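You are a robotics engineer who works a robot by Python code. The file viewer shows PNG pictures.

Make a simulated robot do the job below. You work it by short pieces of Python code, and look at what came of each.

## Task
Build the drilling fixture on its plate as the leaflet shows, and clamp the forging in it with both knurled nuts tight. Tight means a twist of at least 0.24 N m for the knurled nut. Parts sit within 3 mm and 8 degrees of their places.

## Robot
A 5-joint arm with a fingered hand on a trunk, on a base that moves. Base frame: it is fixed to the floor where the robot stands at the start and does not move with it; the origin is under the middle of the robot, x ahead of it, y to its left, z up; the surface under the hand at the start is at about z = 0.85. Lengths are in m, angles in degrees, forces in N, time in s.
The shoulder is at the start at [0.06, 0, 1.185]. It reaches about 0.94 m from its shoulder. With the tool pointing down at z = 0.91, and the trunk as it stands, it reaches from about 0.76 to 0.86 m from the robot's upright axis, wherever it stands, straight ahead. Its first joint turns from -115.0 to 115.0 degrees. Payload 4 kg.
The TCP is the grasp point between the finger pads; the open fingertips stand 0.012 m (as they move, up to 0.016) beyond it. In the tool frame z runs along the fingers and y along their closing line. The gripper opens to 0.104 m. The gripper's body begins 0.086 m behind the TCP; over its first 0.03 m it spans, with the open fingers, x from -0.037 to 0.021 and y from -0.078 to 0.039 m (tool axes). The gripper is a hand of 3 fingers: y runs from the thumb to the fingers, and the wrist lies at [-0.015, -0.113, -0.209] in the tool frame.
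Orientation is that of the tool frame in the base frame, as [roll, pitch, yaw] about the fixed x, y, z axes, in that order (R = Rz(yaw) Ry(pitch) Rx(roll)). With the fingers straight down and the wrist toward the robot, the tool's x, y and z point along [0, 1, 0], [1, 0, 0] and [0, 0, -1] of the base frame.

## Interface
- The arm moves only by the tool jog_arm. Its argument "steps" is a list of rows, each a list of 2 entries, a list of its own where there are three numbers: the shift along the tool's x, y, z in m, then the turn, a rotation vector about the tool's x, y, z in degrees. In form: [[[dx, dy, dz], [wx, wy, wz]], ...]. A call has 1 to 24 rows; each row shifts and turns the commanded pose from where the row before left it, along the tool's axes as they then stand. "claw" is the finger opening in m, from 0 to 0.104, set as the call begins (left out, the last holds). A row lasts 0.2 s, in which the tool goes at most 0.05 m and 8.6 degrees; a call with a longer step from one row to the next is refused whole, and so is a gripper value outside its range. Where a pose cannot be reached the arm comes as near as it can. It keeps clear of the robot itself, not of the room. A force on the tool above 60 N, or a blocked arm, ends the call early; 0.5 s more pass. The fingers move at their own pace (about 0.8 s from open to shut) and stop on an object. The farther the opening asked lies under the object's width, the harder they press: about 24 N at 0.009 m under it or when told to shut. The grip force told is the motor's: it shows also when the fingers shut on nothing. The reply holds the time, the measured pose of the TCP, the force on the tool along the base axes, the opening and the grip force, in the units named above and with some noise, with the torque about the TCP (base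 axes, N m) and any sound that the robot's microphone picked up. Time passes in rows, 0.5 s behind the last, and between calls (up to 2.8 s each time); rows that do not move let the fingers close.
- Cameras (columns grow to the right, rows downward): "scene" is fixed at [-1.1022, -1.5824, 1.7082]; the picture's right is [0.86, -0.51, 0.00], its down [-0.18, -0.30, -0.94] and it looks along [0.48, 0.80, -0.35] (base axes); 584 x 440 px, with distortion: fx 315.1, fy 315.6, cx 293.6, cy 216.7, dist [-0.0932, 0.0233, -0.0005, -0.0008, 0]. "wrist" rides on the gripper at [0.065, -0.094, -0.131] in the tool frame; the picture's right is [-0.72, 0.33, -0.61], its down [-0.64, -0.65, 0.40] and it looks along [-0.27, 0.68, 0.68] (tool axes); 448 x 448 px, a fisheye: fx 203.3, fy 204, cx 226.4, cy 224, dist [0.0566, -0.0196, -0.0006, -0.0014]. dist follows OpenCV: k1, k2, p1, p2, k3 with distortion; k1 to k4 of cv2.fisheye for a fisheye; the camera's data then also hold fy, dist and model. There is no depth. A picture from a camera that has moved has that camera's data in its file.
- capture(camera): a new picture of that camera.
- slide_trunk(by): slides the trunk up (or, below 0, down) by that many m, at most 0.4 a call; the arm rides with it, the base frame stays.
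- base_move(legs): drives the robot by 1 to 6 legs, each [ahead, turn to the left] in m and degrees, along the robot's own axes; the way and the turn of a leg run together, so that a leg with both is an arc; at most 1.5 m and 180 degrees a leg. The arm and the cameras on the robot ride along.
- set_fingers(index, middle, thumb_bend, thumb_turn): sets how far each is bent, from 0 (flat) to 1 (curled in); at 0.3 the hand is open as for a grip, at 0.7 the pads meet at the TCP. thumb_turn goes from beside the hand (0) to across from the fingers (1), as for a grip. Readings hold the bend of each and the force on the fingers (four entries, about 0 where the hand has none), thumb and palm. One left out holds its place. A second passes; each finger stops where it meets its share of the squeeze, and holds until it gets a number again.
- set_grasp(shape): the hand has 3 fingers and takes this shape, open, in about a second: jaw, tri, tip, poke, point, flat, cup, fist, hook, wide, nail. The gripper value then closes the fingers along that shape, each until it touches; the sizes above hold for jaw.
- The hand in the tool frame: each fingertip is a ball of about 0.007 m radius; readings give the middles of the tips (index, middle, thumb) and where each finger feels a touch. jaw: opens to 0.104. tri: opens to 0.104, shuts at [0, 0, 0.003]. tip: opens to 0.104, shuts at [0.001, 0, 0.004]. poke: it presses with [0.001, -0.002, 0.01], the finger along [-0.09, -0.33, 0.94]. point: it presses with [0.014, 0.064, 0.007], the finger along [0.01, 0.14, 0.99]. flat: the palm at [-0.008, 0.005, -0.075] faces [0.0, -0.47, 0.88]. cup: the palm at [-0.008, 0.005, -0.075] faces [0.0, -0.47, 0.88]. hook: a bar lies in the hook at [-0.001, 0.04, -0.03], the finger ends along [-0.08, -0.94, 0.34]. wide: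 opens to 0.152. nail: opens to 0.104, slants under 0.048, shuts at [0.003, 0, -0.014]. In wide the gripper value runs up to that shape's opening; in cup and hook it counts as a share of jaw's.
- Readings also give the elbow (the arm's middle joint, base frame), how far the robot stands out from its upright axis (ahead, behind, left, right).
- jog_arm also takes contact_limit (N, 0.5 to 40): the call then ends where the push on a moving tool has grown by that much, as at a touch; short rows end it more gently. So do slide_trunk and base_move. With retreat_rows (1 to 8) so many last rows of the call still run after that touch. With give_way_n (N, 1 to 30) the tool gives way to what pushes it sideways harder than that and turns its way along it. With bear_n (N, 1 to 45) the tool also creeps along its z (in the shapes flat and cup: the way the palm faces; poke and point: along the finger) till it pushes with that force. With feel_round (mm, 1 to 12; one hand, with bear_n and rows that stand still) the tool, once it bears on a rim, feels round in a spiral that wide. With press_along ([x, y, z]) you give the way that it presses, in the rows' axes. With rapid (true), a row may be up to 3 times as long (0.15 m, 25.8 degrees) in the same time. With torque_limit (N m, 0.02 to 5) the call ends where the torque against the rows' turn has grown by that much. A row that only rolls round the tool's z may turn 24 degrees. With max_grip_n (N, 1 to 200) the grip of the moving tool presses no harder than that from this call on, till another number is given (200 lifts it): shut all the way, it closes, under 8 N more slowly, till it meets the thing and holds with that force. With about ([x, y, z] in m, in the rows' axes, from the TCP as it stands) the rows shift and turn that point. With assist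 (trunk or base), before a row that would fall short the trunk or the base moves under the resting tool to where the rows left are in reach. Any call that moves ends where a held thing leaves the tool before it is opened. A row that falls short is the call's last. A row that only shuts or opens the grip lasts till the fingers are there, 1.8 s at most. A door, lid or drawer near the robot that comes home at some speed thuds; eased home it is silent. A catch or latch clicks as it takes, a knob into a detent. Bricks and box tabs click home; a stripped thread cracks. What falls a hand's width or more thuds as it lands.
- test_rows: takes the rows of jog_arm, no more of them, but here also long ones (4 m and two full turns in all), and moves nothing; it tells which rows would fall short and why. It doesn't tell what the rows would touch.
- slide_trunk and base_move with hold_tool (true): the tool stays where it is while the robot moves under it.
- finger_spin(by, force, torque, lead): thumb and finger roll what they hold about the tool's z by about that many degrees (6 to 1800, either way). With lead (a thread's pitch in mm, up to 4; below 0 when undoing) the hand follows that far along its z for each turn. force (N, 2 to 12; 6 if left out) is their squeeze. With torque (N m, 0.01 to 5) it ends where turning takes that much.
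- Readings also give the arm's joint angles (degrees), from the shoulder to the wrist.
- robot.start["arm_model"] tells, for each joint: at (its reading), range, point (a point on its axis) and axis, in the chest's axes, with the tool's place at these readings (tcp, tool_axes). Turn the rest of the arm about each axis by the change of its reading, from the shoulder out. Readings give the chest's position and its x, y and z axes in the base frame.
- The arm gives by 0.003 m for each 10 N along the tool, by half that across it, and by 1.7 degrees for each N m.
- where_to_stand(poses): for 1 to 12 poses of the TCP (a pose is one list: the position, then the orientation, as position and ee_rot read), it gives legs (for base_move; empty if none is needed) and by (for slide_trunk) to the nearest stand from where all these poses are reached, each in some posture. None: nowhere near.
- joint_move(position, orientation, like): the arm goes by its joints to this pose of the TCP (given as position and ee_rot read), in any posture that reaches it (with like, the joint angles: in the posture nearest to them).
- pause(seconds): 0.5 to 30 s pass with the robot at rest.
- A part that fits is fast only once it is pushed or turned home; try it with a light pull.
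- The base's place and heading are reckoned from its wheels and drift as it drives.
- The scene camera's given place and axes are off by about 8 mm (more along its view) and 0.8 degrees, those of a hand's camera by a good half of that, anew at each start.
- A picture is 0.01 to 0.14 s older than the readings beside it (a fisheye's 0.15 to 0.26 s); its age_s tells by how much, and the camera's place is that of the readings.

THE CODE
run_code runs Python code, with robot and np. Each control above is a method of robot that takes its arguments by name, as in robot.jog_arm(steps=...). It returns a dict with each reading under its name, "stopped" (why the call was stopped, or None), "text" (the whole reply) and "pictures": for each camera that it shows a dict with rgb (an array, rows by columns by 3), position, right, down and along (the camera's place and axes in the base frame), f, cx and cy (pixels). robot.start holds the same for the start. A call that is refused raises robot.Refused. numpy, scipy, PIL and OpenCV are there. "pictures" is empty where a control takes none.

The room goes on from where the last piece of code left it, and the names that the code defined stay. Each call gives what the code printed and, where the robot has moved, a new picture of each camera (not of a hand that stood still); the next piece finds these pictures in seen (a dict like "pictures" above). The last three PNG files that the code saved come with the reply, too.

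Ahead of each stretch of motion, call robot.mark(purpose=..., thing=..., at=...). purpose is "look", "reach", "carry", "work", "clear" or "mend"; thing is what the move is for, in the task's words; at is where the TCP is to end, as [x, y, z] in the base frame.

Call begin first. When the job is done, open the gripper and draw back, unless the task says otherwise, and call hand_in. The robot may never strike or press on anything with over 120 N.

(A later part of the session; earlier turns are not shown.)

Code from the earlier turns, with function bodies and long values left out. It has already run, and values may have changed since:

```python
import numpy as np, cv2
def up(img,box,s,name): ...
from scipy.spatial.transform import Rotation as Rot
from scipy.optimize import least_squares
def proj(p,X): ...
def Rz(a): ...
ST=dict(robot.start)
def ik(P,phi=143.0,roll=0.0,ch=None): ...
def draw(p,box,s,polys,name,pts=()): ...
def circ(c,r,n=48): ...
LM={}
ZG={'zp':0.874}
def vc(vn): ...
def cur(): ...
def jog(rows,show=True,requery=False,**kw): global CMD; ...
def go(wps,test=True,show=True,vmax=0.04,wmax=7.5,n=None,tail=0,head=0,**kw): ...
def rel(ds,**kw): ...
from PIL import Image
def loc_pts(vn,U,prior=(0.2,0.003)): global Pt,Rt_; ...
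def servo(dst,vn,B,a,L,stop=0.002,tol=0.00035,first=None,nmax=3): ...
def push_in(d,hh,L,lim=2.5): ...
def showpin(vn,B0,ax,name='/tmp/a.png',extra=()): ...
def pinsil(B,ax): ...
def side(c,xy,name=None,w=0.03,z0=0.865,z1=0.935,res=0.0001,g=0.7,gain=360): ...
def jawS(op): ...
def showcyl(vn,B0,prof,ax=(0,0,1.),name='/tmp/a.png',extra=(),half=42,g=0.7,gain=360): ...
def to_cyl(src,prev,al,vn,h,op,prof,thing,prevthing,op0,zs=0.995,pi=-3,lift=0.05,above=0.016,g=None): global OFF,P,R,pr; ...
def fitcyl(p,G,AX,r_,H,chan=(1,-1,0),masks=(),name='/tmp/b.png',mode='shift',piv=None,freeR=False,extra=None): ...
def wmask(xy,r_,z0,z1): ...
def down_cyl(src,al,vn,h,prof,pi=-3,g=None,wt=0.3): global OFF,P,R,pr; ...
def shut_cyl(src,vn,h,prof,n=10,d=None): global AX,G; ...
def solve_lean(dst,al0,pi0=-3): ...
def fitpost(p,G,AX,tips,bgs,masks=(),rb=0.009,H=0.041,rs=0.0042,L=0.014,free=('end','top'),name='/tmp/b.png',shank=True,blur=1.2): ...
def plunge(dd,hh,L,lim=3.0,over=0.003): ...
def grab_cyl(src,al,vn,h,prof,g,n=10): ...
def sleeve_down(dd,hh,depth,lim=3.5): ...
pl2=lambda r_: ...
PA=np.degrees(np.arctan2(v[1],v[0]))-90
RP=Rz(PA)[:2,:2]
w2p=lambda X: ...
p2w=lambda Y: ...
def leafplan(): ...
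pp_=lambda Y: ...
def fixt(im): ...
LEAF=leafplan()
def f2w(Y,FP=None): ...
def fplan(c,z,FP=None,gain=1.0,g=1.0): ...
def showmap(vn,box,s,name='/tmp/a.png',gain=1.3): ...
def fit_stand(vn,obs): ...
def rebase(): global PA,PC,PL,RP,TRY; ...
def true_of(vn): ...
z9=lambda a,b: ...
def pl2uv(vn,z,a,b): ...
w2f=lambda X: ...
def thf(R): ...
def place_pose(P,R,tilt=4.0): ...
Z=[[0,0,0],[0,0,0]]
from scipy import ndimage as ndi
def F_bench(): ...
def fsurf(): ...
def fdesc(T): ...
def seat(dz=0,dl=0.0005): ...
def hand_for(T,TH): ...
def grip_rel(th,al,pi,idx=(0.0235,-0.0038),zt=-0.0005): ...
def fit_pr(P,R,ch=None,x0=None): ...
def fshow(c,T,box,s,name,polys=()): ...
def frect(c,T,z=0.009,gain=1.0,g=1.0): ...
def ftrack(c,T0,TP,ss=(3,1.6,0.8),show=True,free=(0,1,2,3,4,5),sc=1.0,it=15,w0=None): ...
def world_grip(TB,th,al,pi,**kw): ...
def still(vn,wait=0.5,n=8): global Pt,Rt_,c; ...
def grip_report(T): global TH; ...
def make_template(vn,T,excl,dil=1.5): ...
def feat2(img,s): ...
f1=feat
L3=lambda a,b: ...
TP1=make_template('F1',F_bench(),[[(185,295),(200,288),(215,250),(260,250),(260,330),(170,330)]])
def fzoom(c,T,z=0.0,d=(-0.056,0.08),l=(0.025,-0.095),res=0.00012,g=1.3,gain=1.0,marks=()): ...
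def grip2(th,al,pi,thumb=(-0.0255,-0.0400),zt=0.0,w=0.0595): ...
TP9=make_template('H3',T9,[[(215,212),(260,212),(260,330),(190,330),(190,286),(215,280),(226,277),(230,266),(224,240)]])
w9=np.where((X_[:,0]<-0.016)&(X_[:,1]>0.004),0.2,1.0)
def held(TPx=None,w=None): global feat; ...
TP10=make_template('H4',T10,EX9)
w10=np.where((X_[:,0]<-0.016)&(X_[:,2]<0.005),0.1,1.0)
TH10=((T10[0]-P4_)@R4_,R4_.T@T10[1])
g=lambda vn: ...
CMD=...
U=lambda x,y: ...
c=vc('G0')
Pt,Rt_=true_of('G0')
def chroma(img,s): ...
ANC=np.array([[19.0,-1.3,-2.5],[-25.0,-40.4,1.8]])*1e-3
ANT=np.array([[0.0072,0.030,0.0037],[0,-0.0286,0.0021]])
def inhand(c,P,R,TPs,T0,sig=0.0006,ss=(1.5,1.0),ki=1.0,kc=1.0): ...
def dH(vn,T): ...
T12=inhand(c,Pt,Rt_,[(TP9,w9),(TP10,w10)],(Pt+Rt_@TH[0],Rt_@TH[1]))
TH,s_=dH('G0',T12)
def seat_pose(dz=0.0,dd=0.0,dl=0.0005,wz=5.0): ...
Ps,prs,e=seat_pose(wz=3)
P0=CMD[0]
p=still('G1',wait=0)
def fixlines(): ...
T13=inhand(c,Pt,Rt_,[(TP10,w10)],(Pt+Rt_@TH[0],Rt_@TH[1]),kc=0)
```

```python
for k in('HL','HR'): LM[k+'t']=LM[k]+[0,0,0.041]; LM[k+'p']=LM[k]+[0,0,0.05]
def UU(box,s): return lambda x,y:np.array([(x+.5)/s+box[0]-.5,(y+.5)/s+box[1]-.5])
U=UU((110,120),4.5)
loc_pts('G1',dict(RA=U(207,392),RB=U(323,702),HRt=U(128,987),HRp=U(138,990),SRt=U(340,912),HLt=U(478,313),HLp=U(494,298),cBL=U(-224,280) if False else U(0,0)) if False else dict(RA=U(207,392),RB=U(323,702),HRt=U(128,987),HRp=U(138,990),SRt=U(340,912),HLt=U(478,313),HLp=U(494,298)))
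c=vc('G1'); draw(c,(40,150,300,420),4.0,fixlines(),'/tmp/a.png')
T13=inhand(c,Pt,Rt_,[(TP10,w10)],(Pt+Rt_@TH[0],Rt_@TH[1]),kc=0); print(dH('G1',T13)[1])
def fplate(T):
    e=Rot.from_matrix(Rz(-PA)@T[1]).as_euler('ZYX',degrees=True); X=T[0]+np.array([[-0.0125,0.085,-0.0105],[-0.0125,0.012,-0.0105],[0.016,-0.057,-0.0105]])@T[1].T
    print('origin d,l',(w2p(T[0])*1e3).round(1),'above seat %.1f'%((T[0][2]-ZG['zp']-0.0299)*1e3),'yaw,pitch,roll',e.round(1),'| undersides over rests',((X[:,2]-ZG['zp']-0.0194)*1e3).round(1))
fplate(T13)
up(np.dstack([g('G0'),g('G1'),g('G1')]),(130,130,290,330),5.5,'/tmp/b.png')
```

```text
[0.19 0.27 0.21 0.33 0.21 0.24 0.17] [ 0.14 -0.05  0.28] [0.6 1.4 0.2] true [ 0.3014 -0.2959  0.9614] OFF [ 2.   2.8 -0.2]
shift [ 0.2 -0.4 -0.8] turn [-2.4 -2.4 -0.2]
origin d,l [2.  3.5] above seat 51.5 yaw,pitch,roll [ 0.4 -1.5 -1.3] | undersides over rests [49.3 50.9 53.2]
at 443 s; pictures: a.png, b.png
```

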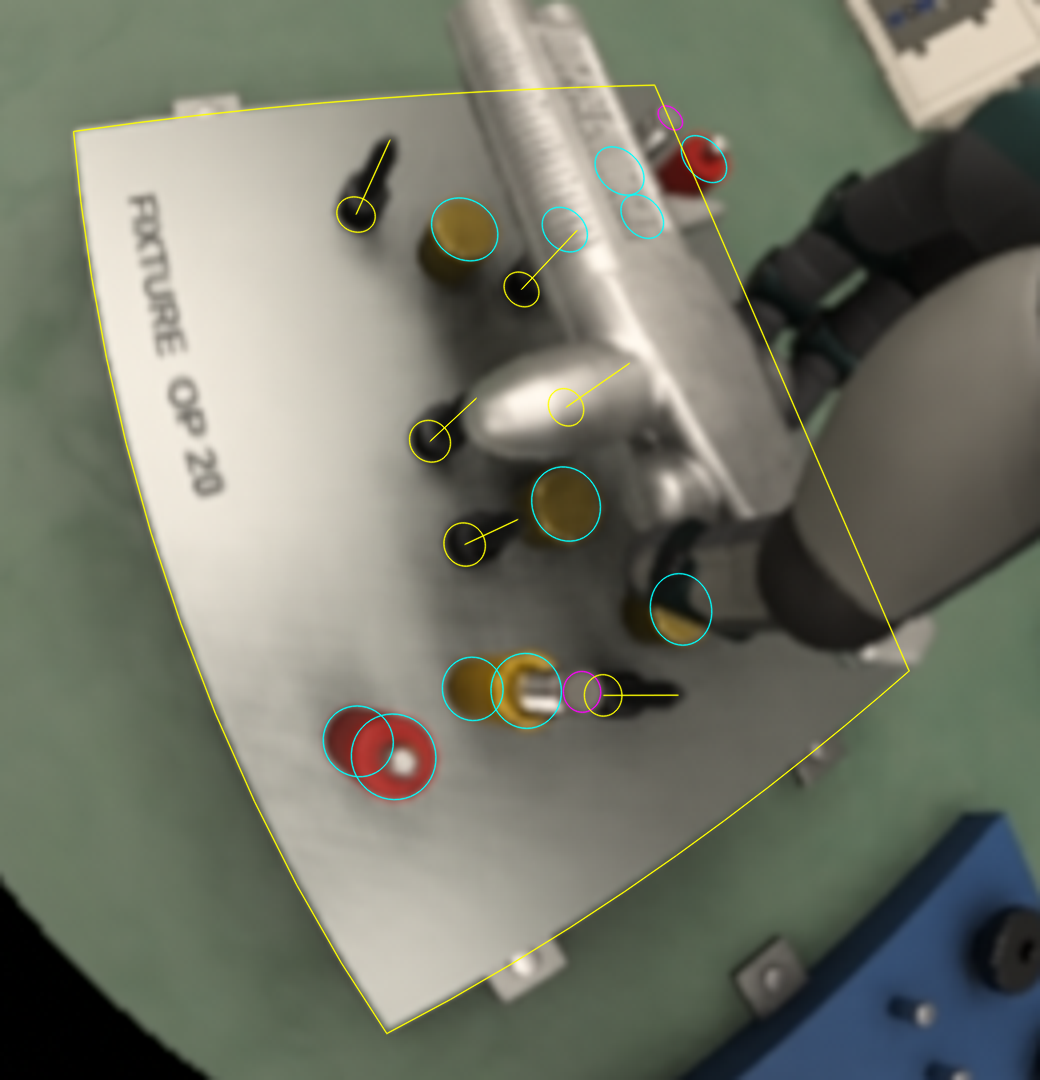

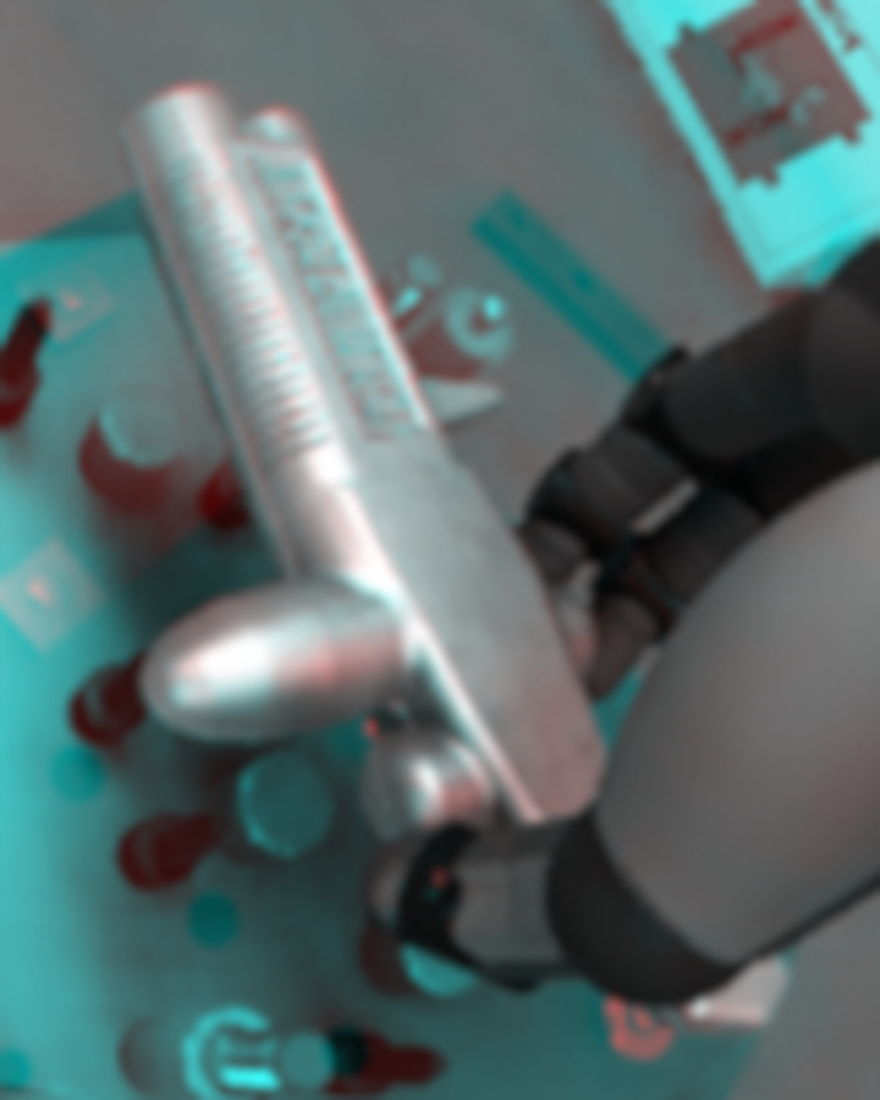

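```python
TH=dH('G1',T13)[0]; dR=Rt_@CMD[1].T; print(np.degrees(Rot.from_matrix(dR).as_rotvec()))
def seat_pose(dz=0.0,dd=-0.0003,dl=0.001,wz=3.0,dR=np.eye(3)):
    To=np.r_[p2w([dd,dl]),ZG['zp']+0.0194+0.0105+dz]; Rs=Rz(PA); Pp,Rp=hand_for((To,Rs),TH); P=Pp.copy()
    for i in range(3):
        f=lambda v:(Rs.T@Rot.from_matrix(dR@ik(P,*v)[1]@Rp.T).as_rotvec())*[1,0.5,wz]
        v=least_squares(f,[145.,0.]).x; R=dR@ik(P,*v)[1]; P=To-R@TH[0]
    return P,v,np.degrees(Rs.T@Rot.from_matrix(R@Rp.T).as_rotvec())
Ps,prs,e=seat_pose(dR=dR); print(Ps,prs,e)
OFF=np.array([0.0012,0.0018,0.0])
r=go([np.r_[Ps+[0,0,0.025],prs]],vmax=0.007,contact_limit=3,tail=2)
p=still('G2',wait=0); draw(c,(110,120,330,380),4.5,fixlines(),'/tmp/a.png'); up(p['rgb'],(110,120,330,380),4.5,'/tmp/b.png')
```

```text
[0.1583 0.0378 0.1366]
[ 0.2984 -0.2978  0.9096] [144.4325   1.1797] [-0.6629 -1.8675 -0.0588]
clock: 444.4 | position: [0.2962, -0.2989, 0.935] | ft_force: [0.1, -0.6, -4.5] | mean force: [0.32, -0.26, -4.23] | torque: [-0.04, 0.06, 0.0] | grip_width: 0.0372 | finger_force: 24.0 | bend: [0.52, 0.57, 0.55, 1.0] | finger forces: [18.1, 16.3, 0.1, 0.1, 28.3, 0.1] | fingertips: [[0.0062, 0.0304, 0.0039], [-0.0117, 0.0234, 0.004], [0.0, -0.0286, 0.0021]] | touch: [[0.0028, 0.0278, 0.0039], [-0.0089, 0.0204, 0.0044], [-0.0009, -0.0252, 0.003]] | rot [-178.4, -0.7, 110.4] | cmd [ 0.2972 -0.2996  0.9346]
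G2 [ 0.2974 -0.2971  0.9347] cmd [ 0.2972 -0.2996  0.9346] F [0.32, -0.26, -4.23] tq [-0.04, 0.06, 0.0]
at 444 s; pictures: scene, wrist, a.png, b.png
```

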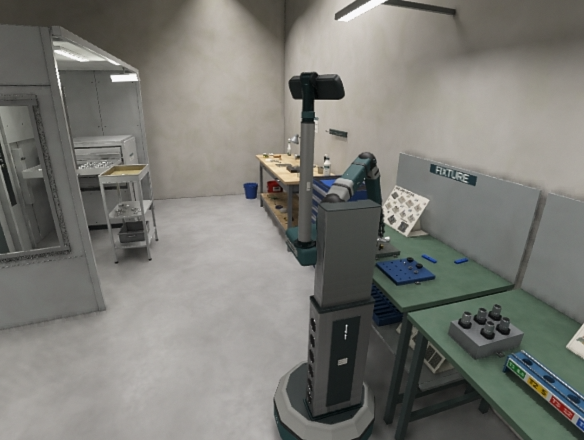

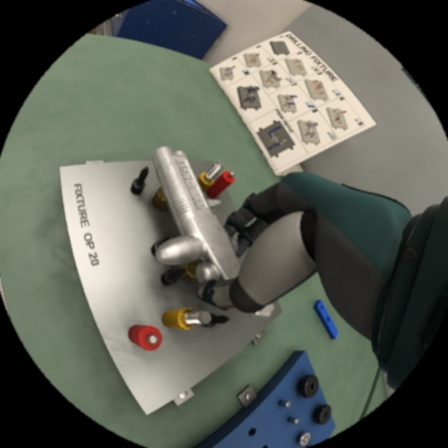

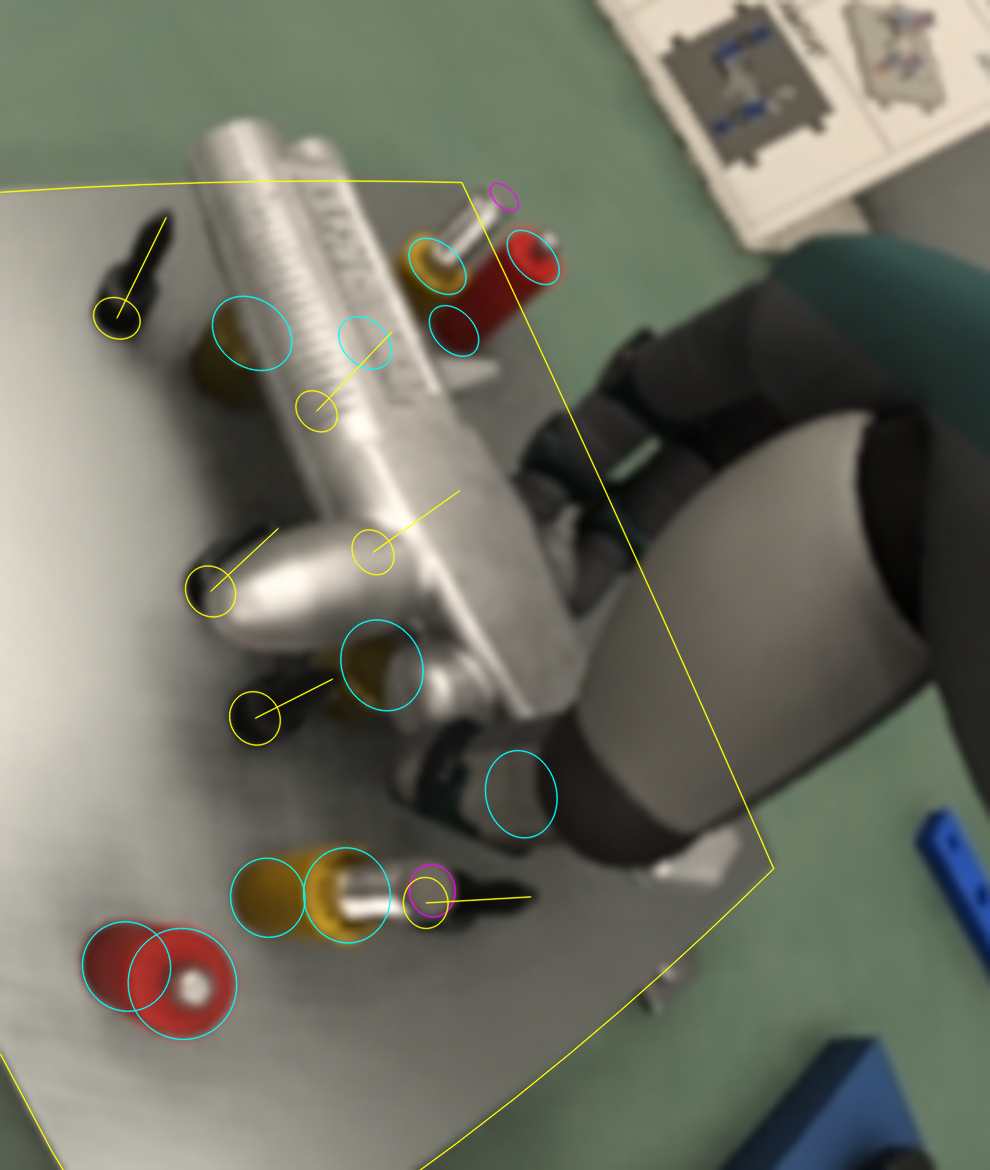

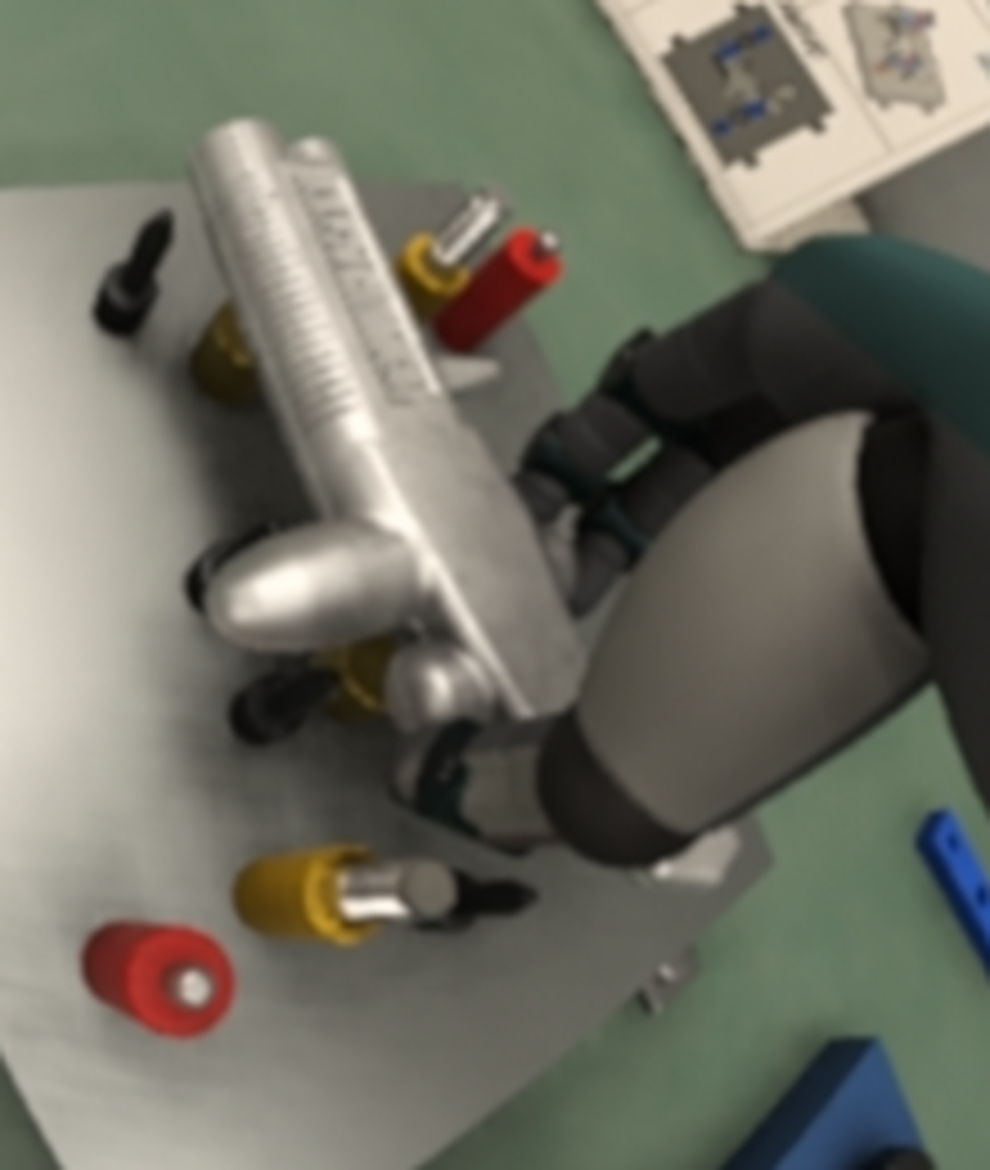

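```python
LM['P1t']=LM['P1']+[0,0,0.0425]; LM['P6t']=LM['P6']+[0,0,0.0425]
loc_pts('G2',dict(HRt=U(182,983),HRp=U(194,986),SRt=U(431,890),HLt=U(535,256),HLp=U(550,240),P1t=U(167,211),P6t=U(537,897),cTR=U(774,865)))
c=vc('G2'); T14=inhand(c,Pt,Rt_,[(TP10,w10)],(Pt+Rt_@TH[0],Rt_@TH[1]),kc=0); print(dH('G2',T14)[1]); fplate(T14)
```

```text
[0.14 0.89 0.12 0.42 0.8  0.15 0.56 0.74] [0.09 0.03 0.04] [ 0.2 -0.3 -0.3] true [ 0.2975 -0.2973  0.9344] OFF [ 0.3  2.2 -0.3]
shift [ 0.3 -0.3 -0.9] turn [-2.6 -2.8 -0.3]
origin d,l [-1.2  1.3] above seat 24.6 yaw,pitch,roll [-0.2 -2.  -1.2] | undersides over rests [22.4 23.9 26.4]
at 444 s; pictures: none, as the robot has not moved
```

```python
sh=np.r_[RP@[0.0007,-0.0003],0]
r=rel([sh*.5+[0,0,-0.002]]*2+[[0,0,-0.002]]*11,contact_limit=3)
p=still('G3'); up(p['rgb'],(110,120,330,380),4.5,'/tmp/b.png')
T15=inhand(c,Pt,Rt_,[(TP10,w10)],(Pt+Rt_@TH[0],Rt_@TH[1]),kc=0); print(dH('G3',T15)[1]); fplate(T15); print(ST['finger forces'],ST['touch'])
```

```text
clock: 447.6 | position: [0.2972, -0.2986, 0.9125] | ft_force: [0.2, -0.4, -2.6] | torque: [0.0, 0.01, -0.02] | grip_width: 0.0372 | finger_force: 24.1 | bend: [0.53, 0.57, 0.55, 1.0] | finger forces: [18.9, 15.9, 0.0, 0.0, 29.4, 0.0] | fingertips: [[0.0062, 0.0304, 0.0039], [-0.0117, 0.0234, 0.004], [0.0, -0.0286, 0.0021]] | touch: [[0.0036, 0.0273, 0.0043], [-0.0089, 0.0202, 0.0033], [-0.0011, -0.0253, 0.0027]] | stopped in row 13: the force on the tool changed by as much as was asked; the commanded pose now lies on the row's line, as far along as the tool got | rot [-178.8, -0.7, 110.5] | cmd [ 0.2979 -0.2993  0.9115]
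G3 [ 0.298  -0.2988  0.9102] cmd [ 0.2979 -0.2993  0.9115] F [-0.32, -0.21, -2.02] tq [0.0, 0.0, 0.0]
shift [ 0.1 -0.3 -0.5] turn [-1.  -1.7 -0.5]
origin d,l [-0.4 -0.1] above seat 0.9 yaw,pitch,roll [-0.6 -1.2  0.7] | undersides over rests [1.6 0.8 0.6]
[18.8, 15.8, 0.1, 0.0, 29.5, 0.0] [[0.0026, 0.0272, 0.0038], [-0.0093, 0.0216, 0.004], [-0.0016, -0.0253, 0.0035]]
at 448 s; pictures: scene, wrist, b.png
```

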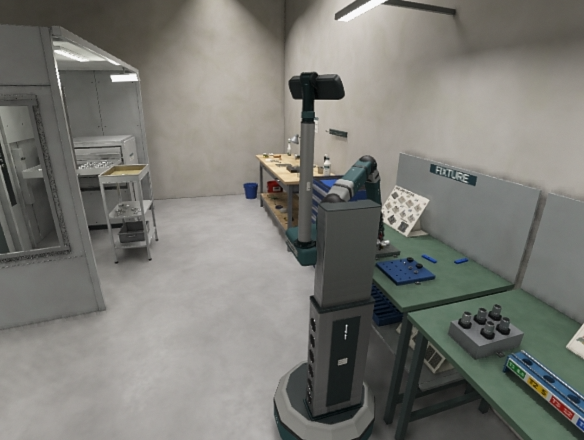

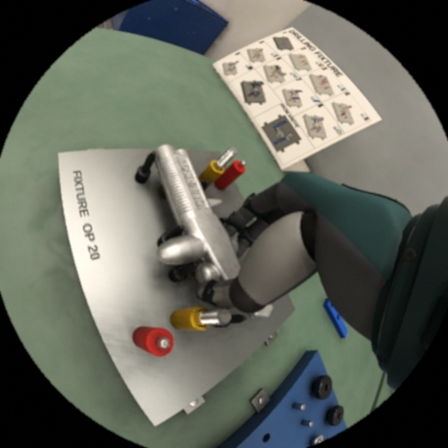

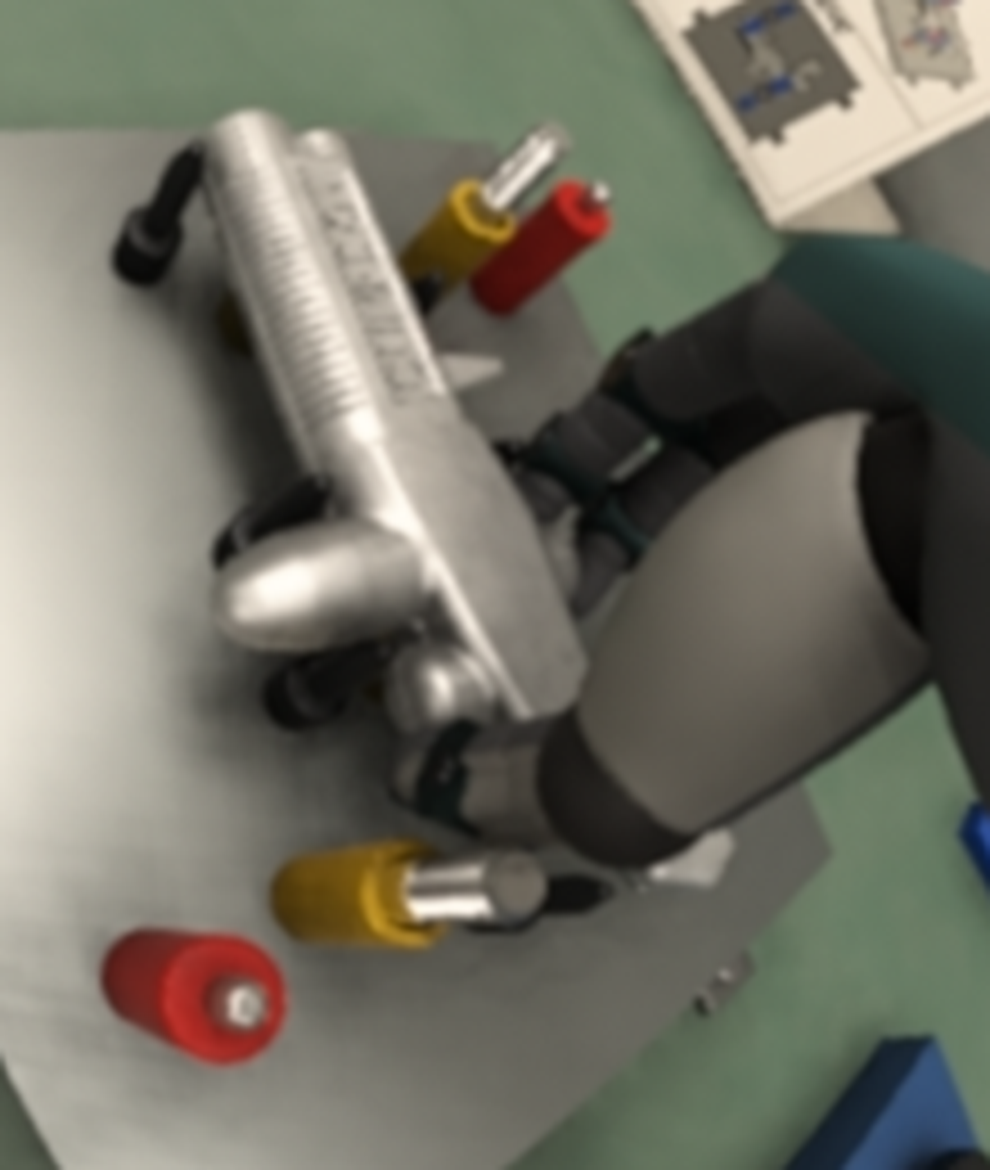

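```python
r=rel([[0,0,-0.0007]]*2+[[0,0,0]]*2,contact_limit=4)
robot.mark(purpose='clear',thing='forging',at=(CMD[0]+[0,0,0.06]).tolist())
r=jog([Z]*3,claw=0.0515)
p=still('G4',wait=0); up(p['rgb'],(110,120,330,380),4.5,'/tmp/b.png')
T16=ftrack(c,T15,TP10,ss=(1.5,1.0),w0=w10); fplate(T16)
```

```text
clock: 449.1 | position: [0.2972, -0.2989, 0.9122] | ft_force: [0.3, 0.8, 0.0] | mean force: [0.18, 0.81, -0.19] | torque: [0.01, -0.04, 0.02] | grip_width: 0.0372 | finger_force: 23.6 | bend: [0.53, 0.57, 0.55, 1.0] | finger forces: [19.2, 16.0, 0.1, 0.0, 29.6, 0.0] | fingertips: [[0.0062, 0.0304, 0.0039], [-0.0117, 0.0234, 0.004], [0.0, -0.0286, 0.0021]] | touch: [[0.0033, 0.027, 0.0036], [-0.0088, 0.0213, 0.0038], [-0.0014, -0.0252, 0.0027]] | rot [-178.8, -0.8, 110.3] | cmd [ 0.2979 -0.2993  0.9101]
clock: 451.7 | position: [0.3001, -0.2976, 0.9093] | ft_force: [6.6, 2.2, -2.3] | mean force: [3.38, 1.14, -1.49] | torque: [-0.06, 0.08, -0.03] | grip_width: 0.0506 | finger_force: 0.0 | bend: [0.5, 0.5, 0.5, 1.0] | finger forces: [0.0, 0.0, 0.1, 0.1, 8.2, 0.0] | fingertips: [[0.006, 0.0331, 0.0038], [-0.0108, 0.0323, 0.004], [0.0002, -0.0323, 0.0026]] | touch: [-, -, [-0.0008, -0.0504, -0.0324]] | rot [-178.7, -0.8, 110.3] | cmd [ 0.2979 -0.2993  0.9101]
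G4 [ 0.2992 -0.2971  0.9108] cmd [ 0.2979 -0.2993  0.9101] F [3.38, 1.14, -1.49] tq [-0.06, 0.08, -0.03]
track rms 0.074 of 0.089
origin d,l [-1.7  0.2] above seat 1.9 yaw,pitch,roll [-1.2 -1.2  0.8] | undersides over rests [2.9 1.9 1.5]
at 452 s; pictures: scene, wrist, b.png
```

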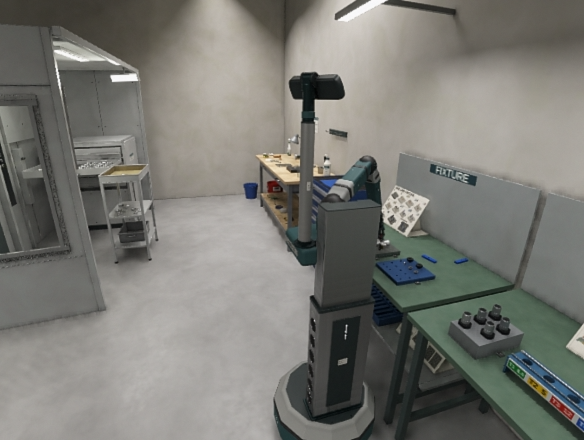

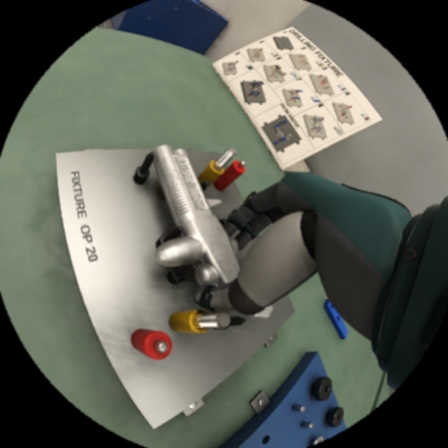

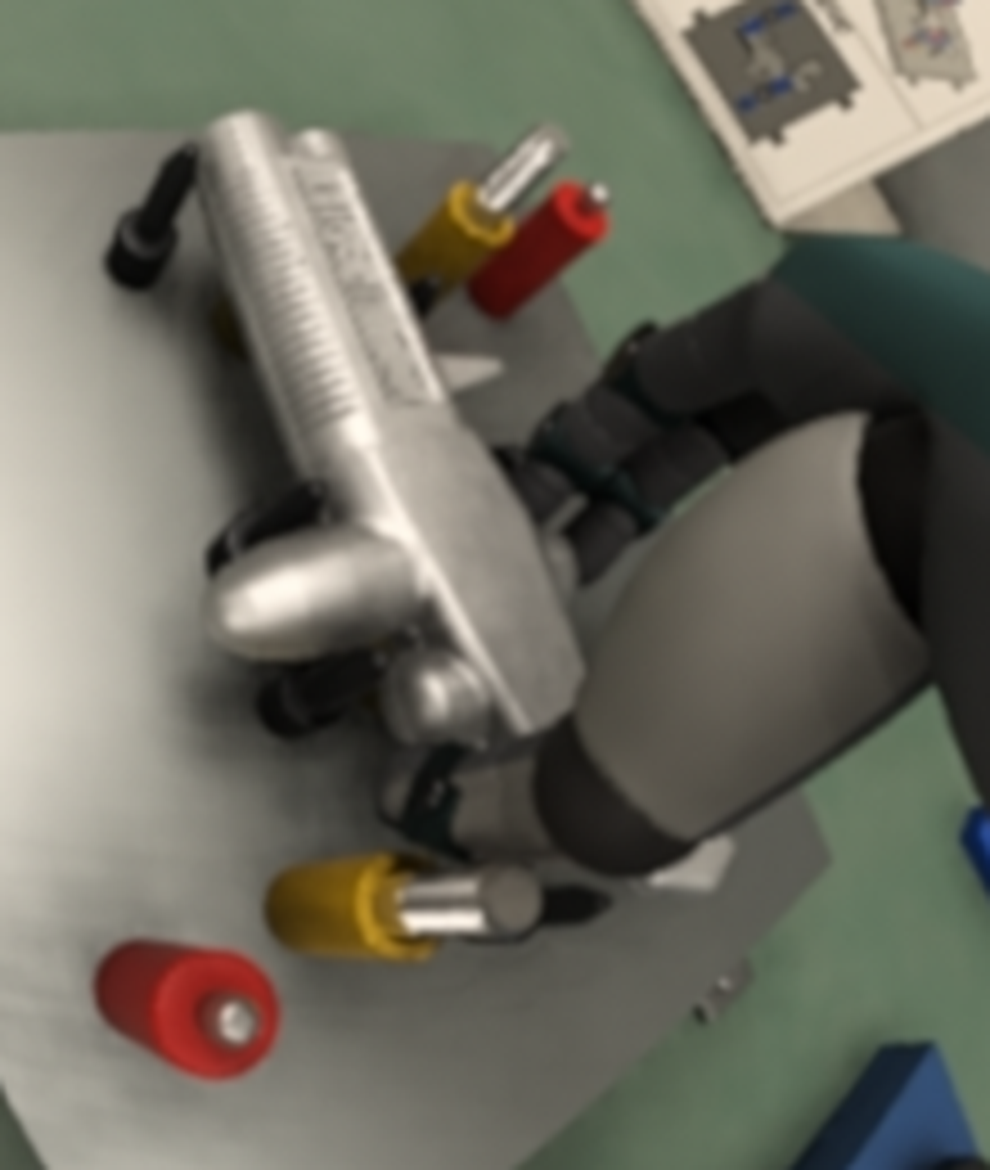

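```python
y_=CMD[1][:,1].copy(); y_[2]=0
r=rel([y_*0.0023,[0,0,0.002],[0,0,0.004],[0,0,0.005],[0,0,0.005]],contact_limit=12)
if not r['stopped']: r=rel([[0,0,0.008],[0,0,0.016],[0,0,0.018],[0,0,0.012],[0,0,0.004]])
p=still('G5'); up(p['rgb'],(110,150,330,410),4.5,'/tmp/b.png'); draw(c,(110,150,330,410),4.5,fixlines(),'/tmp/a.png')
```

```text
clock: 453.2 | position: [0.3007, -0.2983, 0.926] | ft_force: [0.0, -0.1, 0.0] | torque: [0.02, -0.01, 0.0] | grip_width: 0.0543 | finger_force: 0.0 | bend: [0.5, 0.5, 0.47, 1.0] | finger forces: [0.0, 0.1, 0.0, 0.0, 0.2, 0.0] | fingertips: [[0.006, 0.0331, 0.0038], [-0.0108, 0.0323, 0.004], [-0.0001, -0.0348, 0.0039]] | rot [-178.8, -0.8, 110.4] | cmd [ 0.3001 -0.2985  0.9261]
clock: 454.5 | position: [0.299, -0.299, 0.9844] | ft_force: [-0.2, -0.2, -1.3] | torque: [-0.01, 0.03, 0.03] | grip_width: 0.0517 | finger_force: 0.1 | bend: [0.5, 0.5, 0.5, 1.0] | finger forces: [0.1, 0.1, 0.0, 0.0, 0.0, 0.0] | fingertips: [[0.006, 0.0331, 0.0038], [-0.0108, 0.0323, 0.004], [-0.0006, -0.0334, 0.0023]] | rot [-178.9, -0.8, 110.3] | cmd [ 0.3001 -0.2985  0.9841]
G5 [ 0.2994 -0.2994  0.985 ] cmd [ 0.3001 -0.2985  0.9841] F [0.36, 0.08, 0.4] tq [0.0, -0.01, 0.03]
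at 455 s; pictures: scene, wrist, b.png, a.png
```

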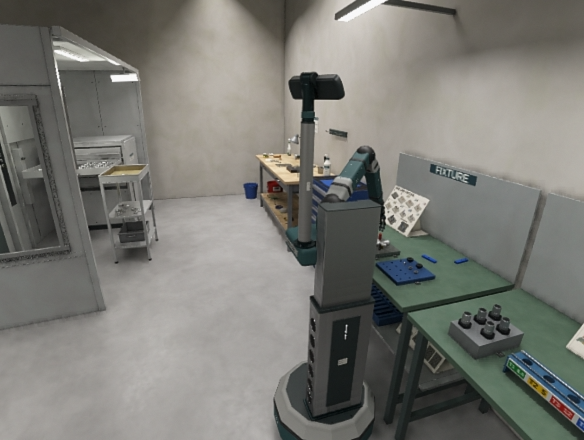

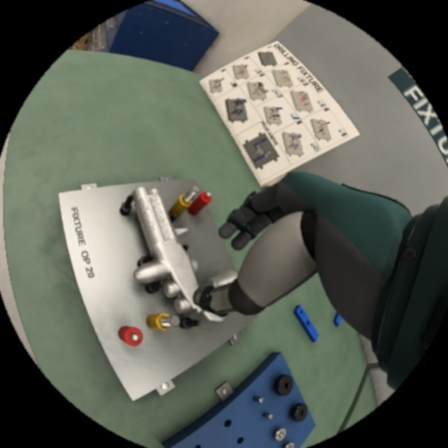

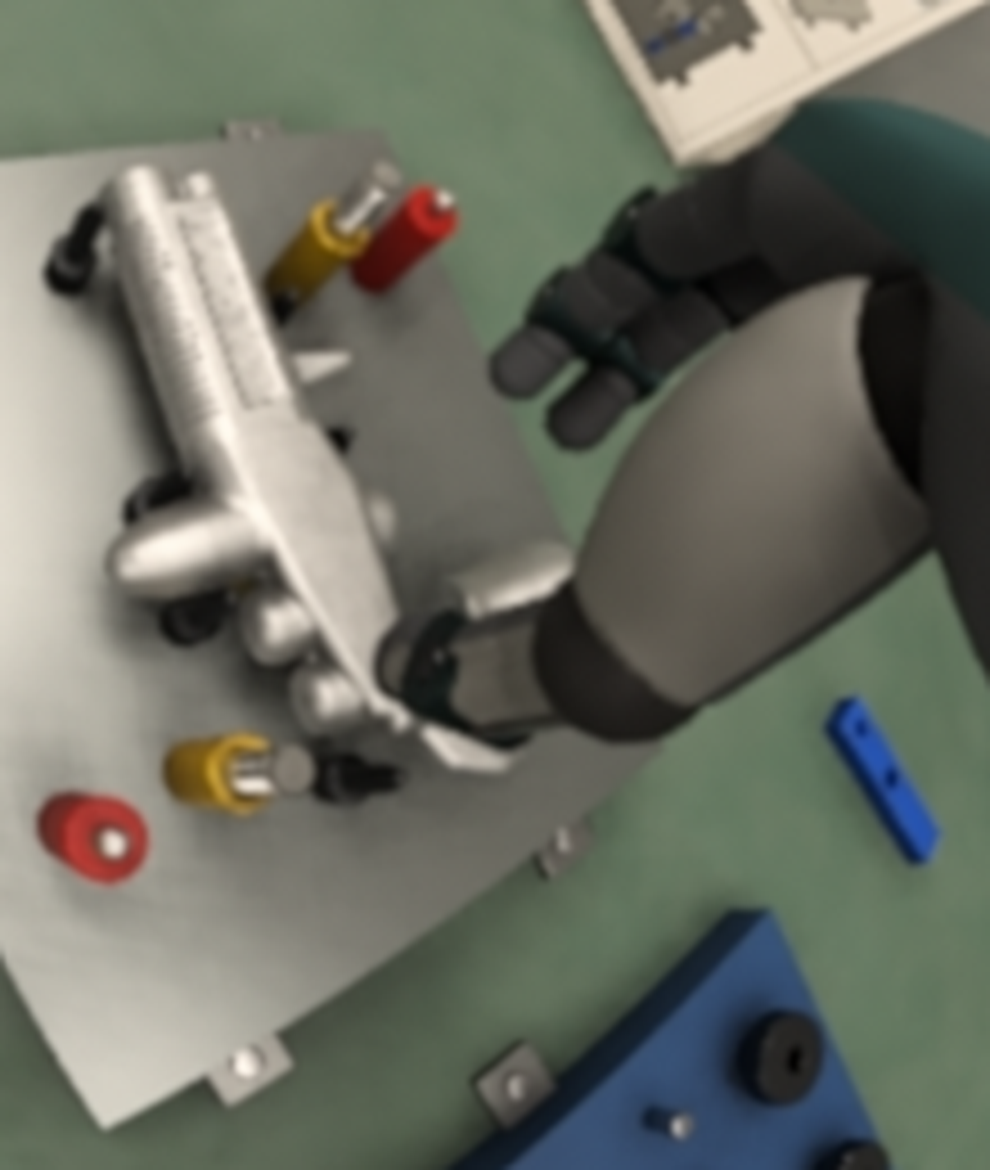

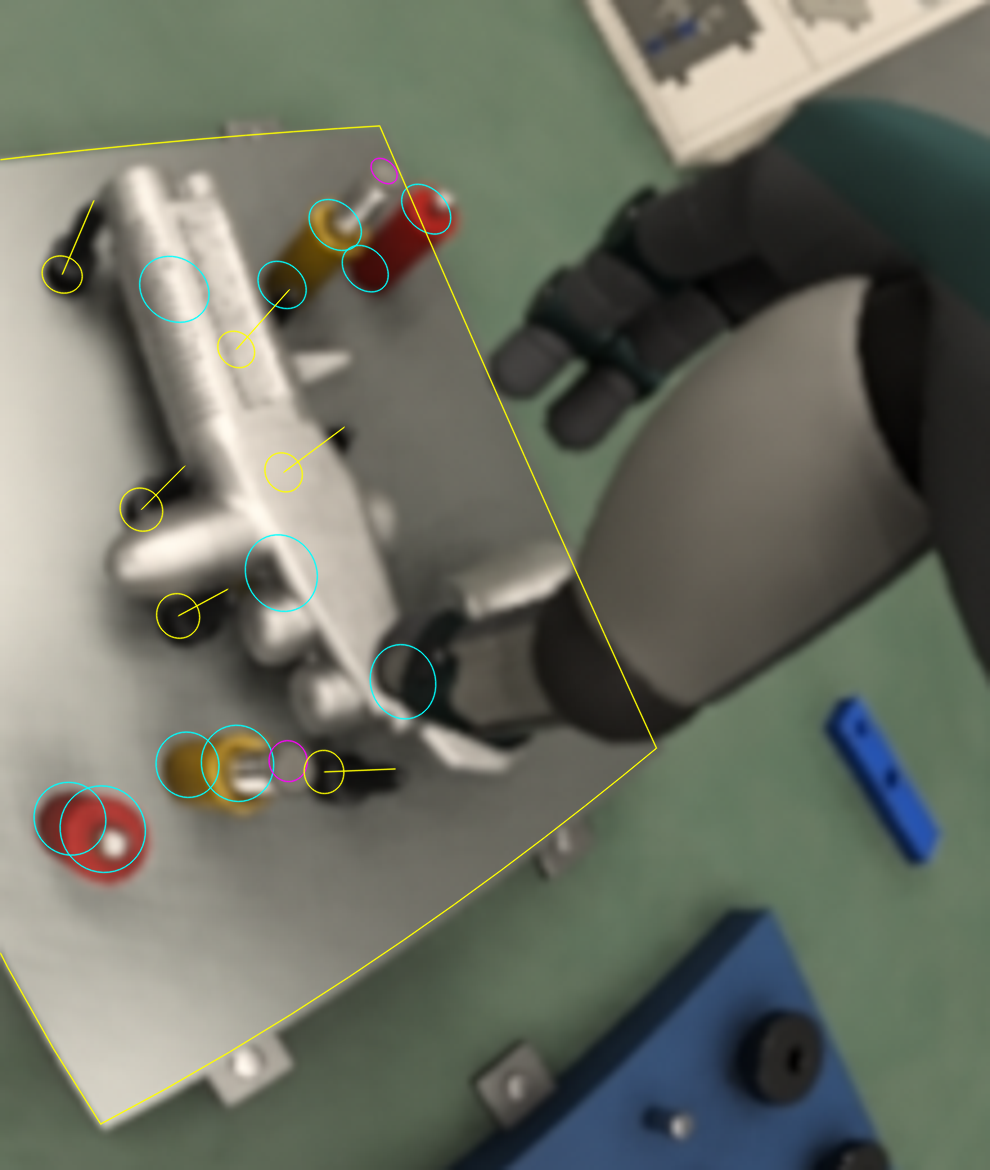

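```python
U=UU((110,150),4.5)
loc_pts('G5',dict(HRt=U(104,838),HRp=U(114,844),SRt=U(292,768),HLt=U(432,212),HLp=U(445,201),P6t=U(404,777),cBR=U(106,1129)))
c=vc('G5'); To,Rs=seat(dl=0)
T17=ftrack(c,(To,Rs),TP1,free=(2,3,4,5),ss=(1.5,1.0)); fplate(T17); T17=ftrack(c,(To,Rs),TP1,ss=(1.5,1.0)); fplate(T17)
a=fixt(frect(c,(To,Rs),z=0.008)); Image.fromarray(np.vstack([a[100:900],fixt(LEAF.copy())[100:900]])).save('/tmp/a.png')
def portho(c,d0,d1,l0,l1,z,res,gain=1.0,g=1.0,grid=0.01):
    Lg,Dg=np.meshgrid(np.arange(l1,l0,-res),np.arange(d1,d0,-res)); X=np.c_[p2w(np.c_[Dg.ravel(),Lg.ravel()]),np.full(Dg.size,z)]; uv=proj(c,X).astype(np.float32)
    im=np.ascontiguousarray(cv2.remap(np.clip((c['rgbf']/255)**g*255*gain,0,255).astype(np.float32),uv[:,0].reshape(Dg.shape),uv[:,1].reshape(Dg.shape),cv2.INTER_CUBIC).clip(0,255).astype(np.uint8))
    f=lambda a,b:(int(round((l1-b)/res)),int(round((d1-a)/res)))
    if grid:
        for a in np.arange(np.ceil(d0/grid),d1/grid)*grid: cv2.putText(im,'-%d'%round(a*1e3) if a>=0 else '- %d'%round(a*1e3),(0,f(a,0)[1]+4),0,0.4,(255,255,0),1)
        for b in np.arange(np.ceil(l0/grid),l1/grid)*grid: cv2.line(im,(f(0,b)[0],0),(f(0,b)[0],8),(255,255,0)); cv2.putText(im,'%d'%round(b*1e3),(f(0,b)[0]-14,20),0,0.4,(255,255,0),1)
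    return im
ims=[portho(vc(vn),0.19,0.51,-0.38,-0.15,0.86,0.0004,1.3,grid=0.02) for vn in('G5','G4','Q0','SLa')]
Image.fromarray(np.hstack(ims[:2])).save('/tmp/b.png'); Image.fromarray(np.hstack(ims[2:])).save('/tmp/c.png')
```

```text
[0.54 0.68 0.6  0.41 0.65 0.36 0.48] [0.09 0.25 0.06] [ 1.   1.9 -0.7] true [ 0.3003 -0.2975  0.9843] OFF [0.3 1.  0.2]
track rms 0.087 of 0.122
origin d,l [-0.8  2.1] above seat 0.4 yaw,pitch,roll [-0.7  0.   0. ] | undersides over rests [0.4 0.4 0.4]
track rms 0.084 of 0.122
origin d,l [1.3 3. ] above seat -3.4 yaw,pitch,roll [ 0.2 -2.4  2.4] | undersides over rests [-0.2 -3.4 -5.1]
at 455 s; pictures: a.png, b.png, c.png
```

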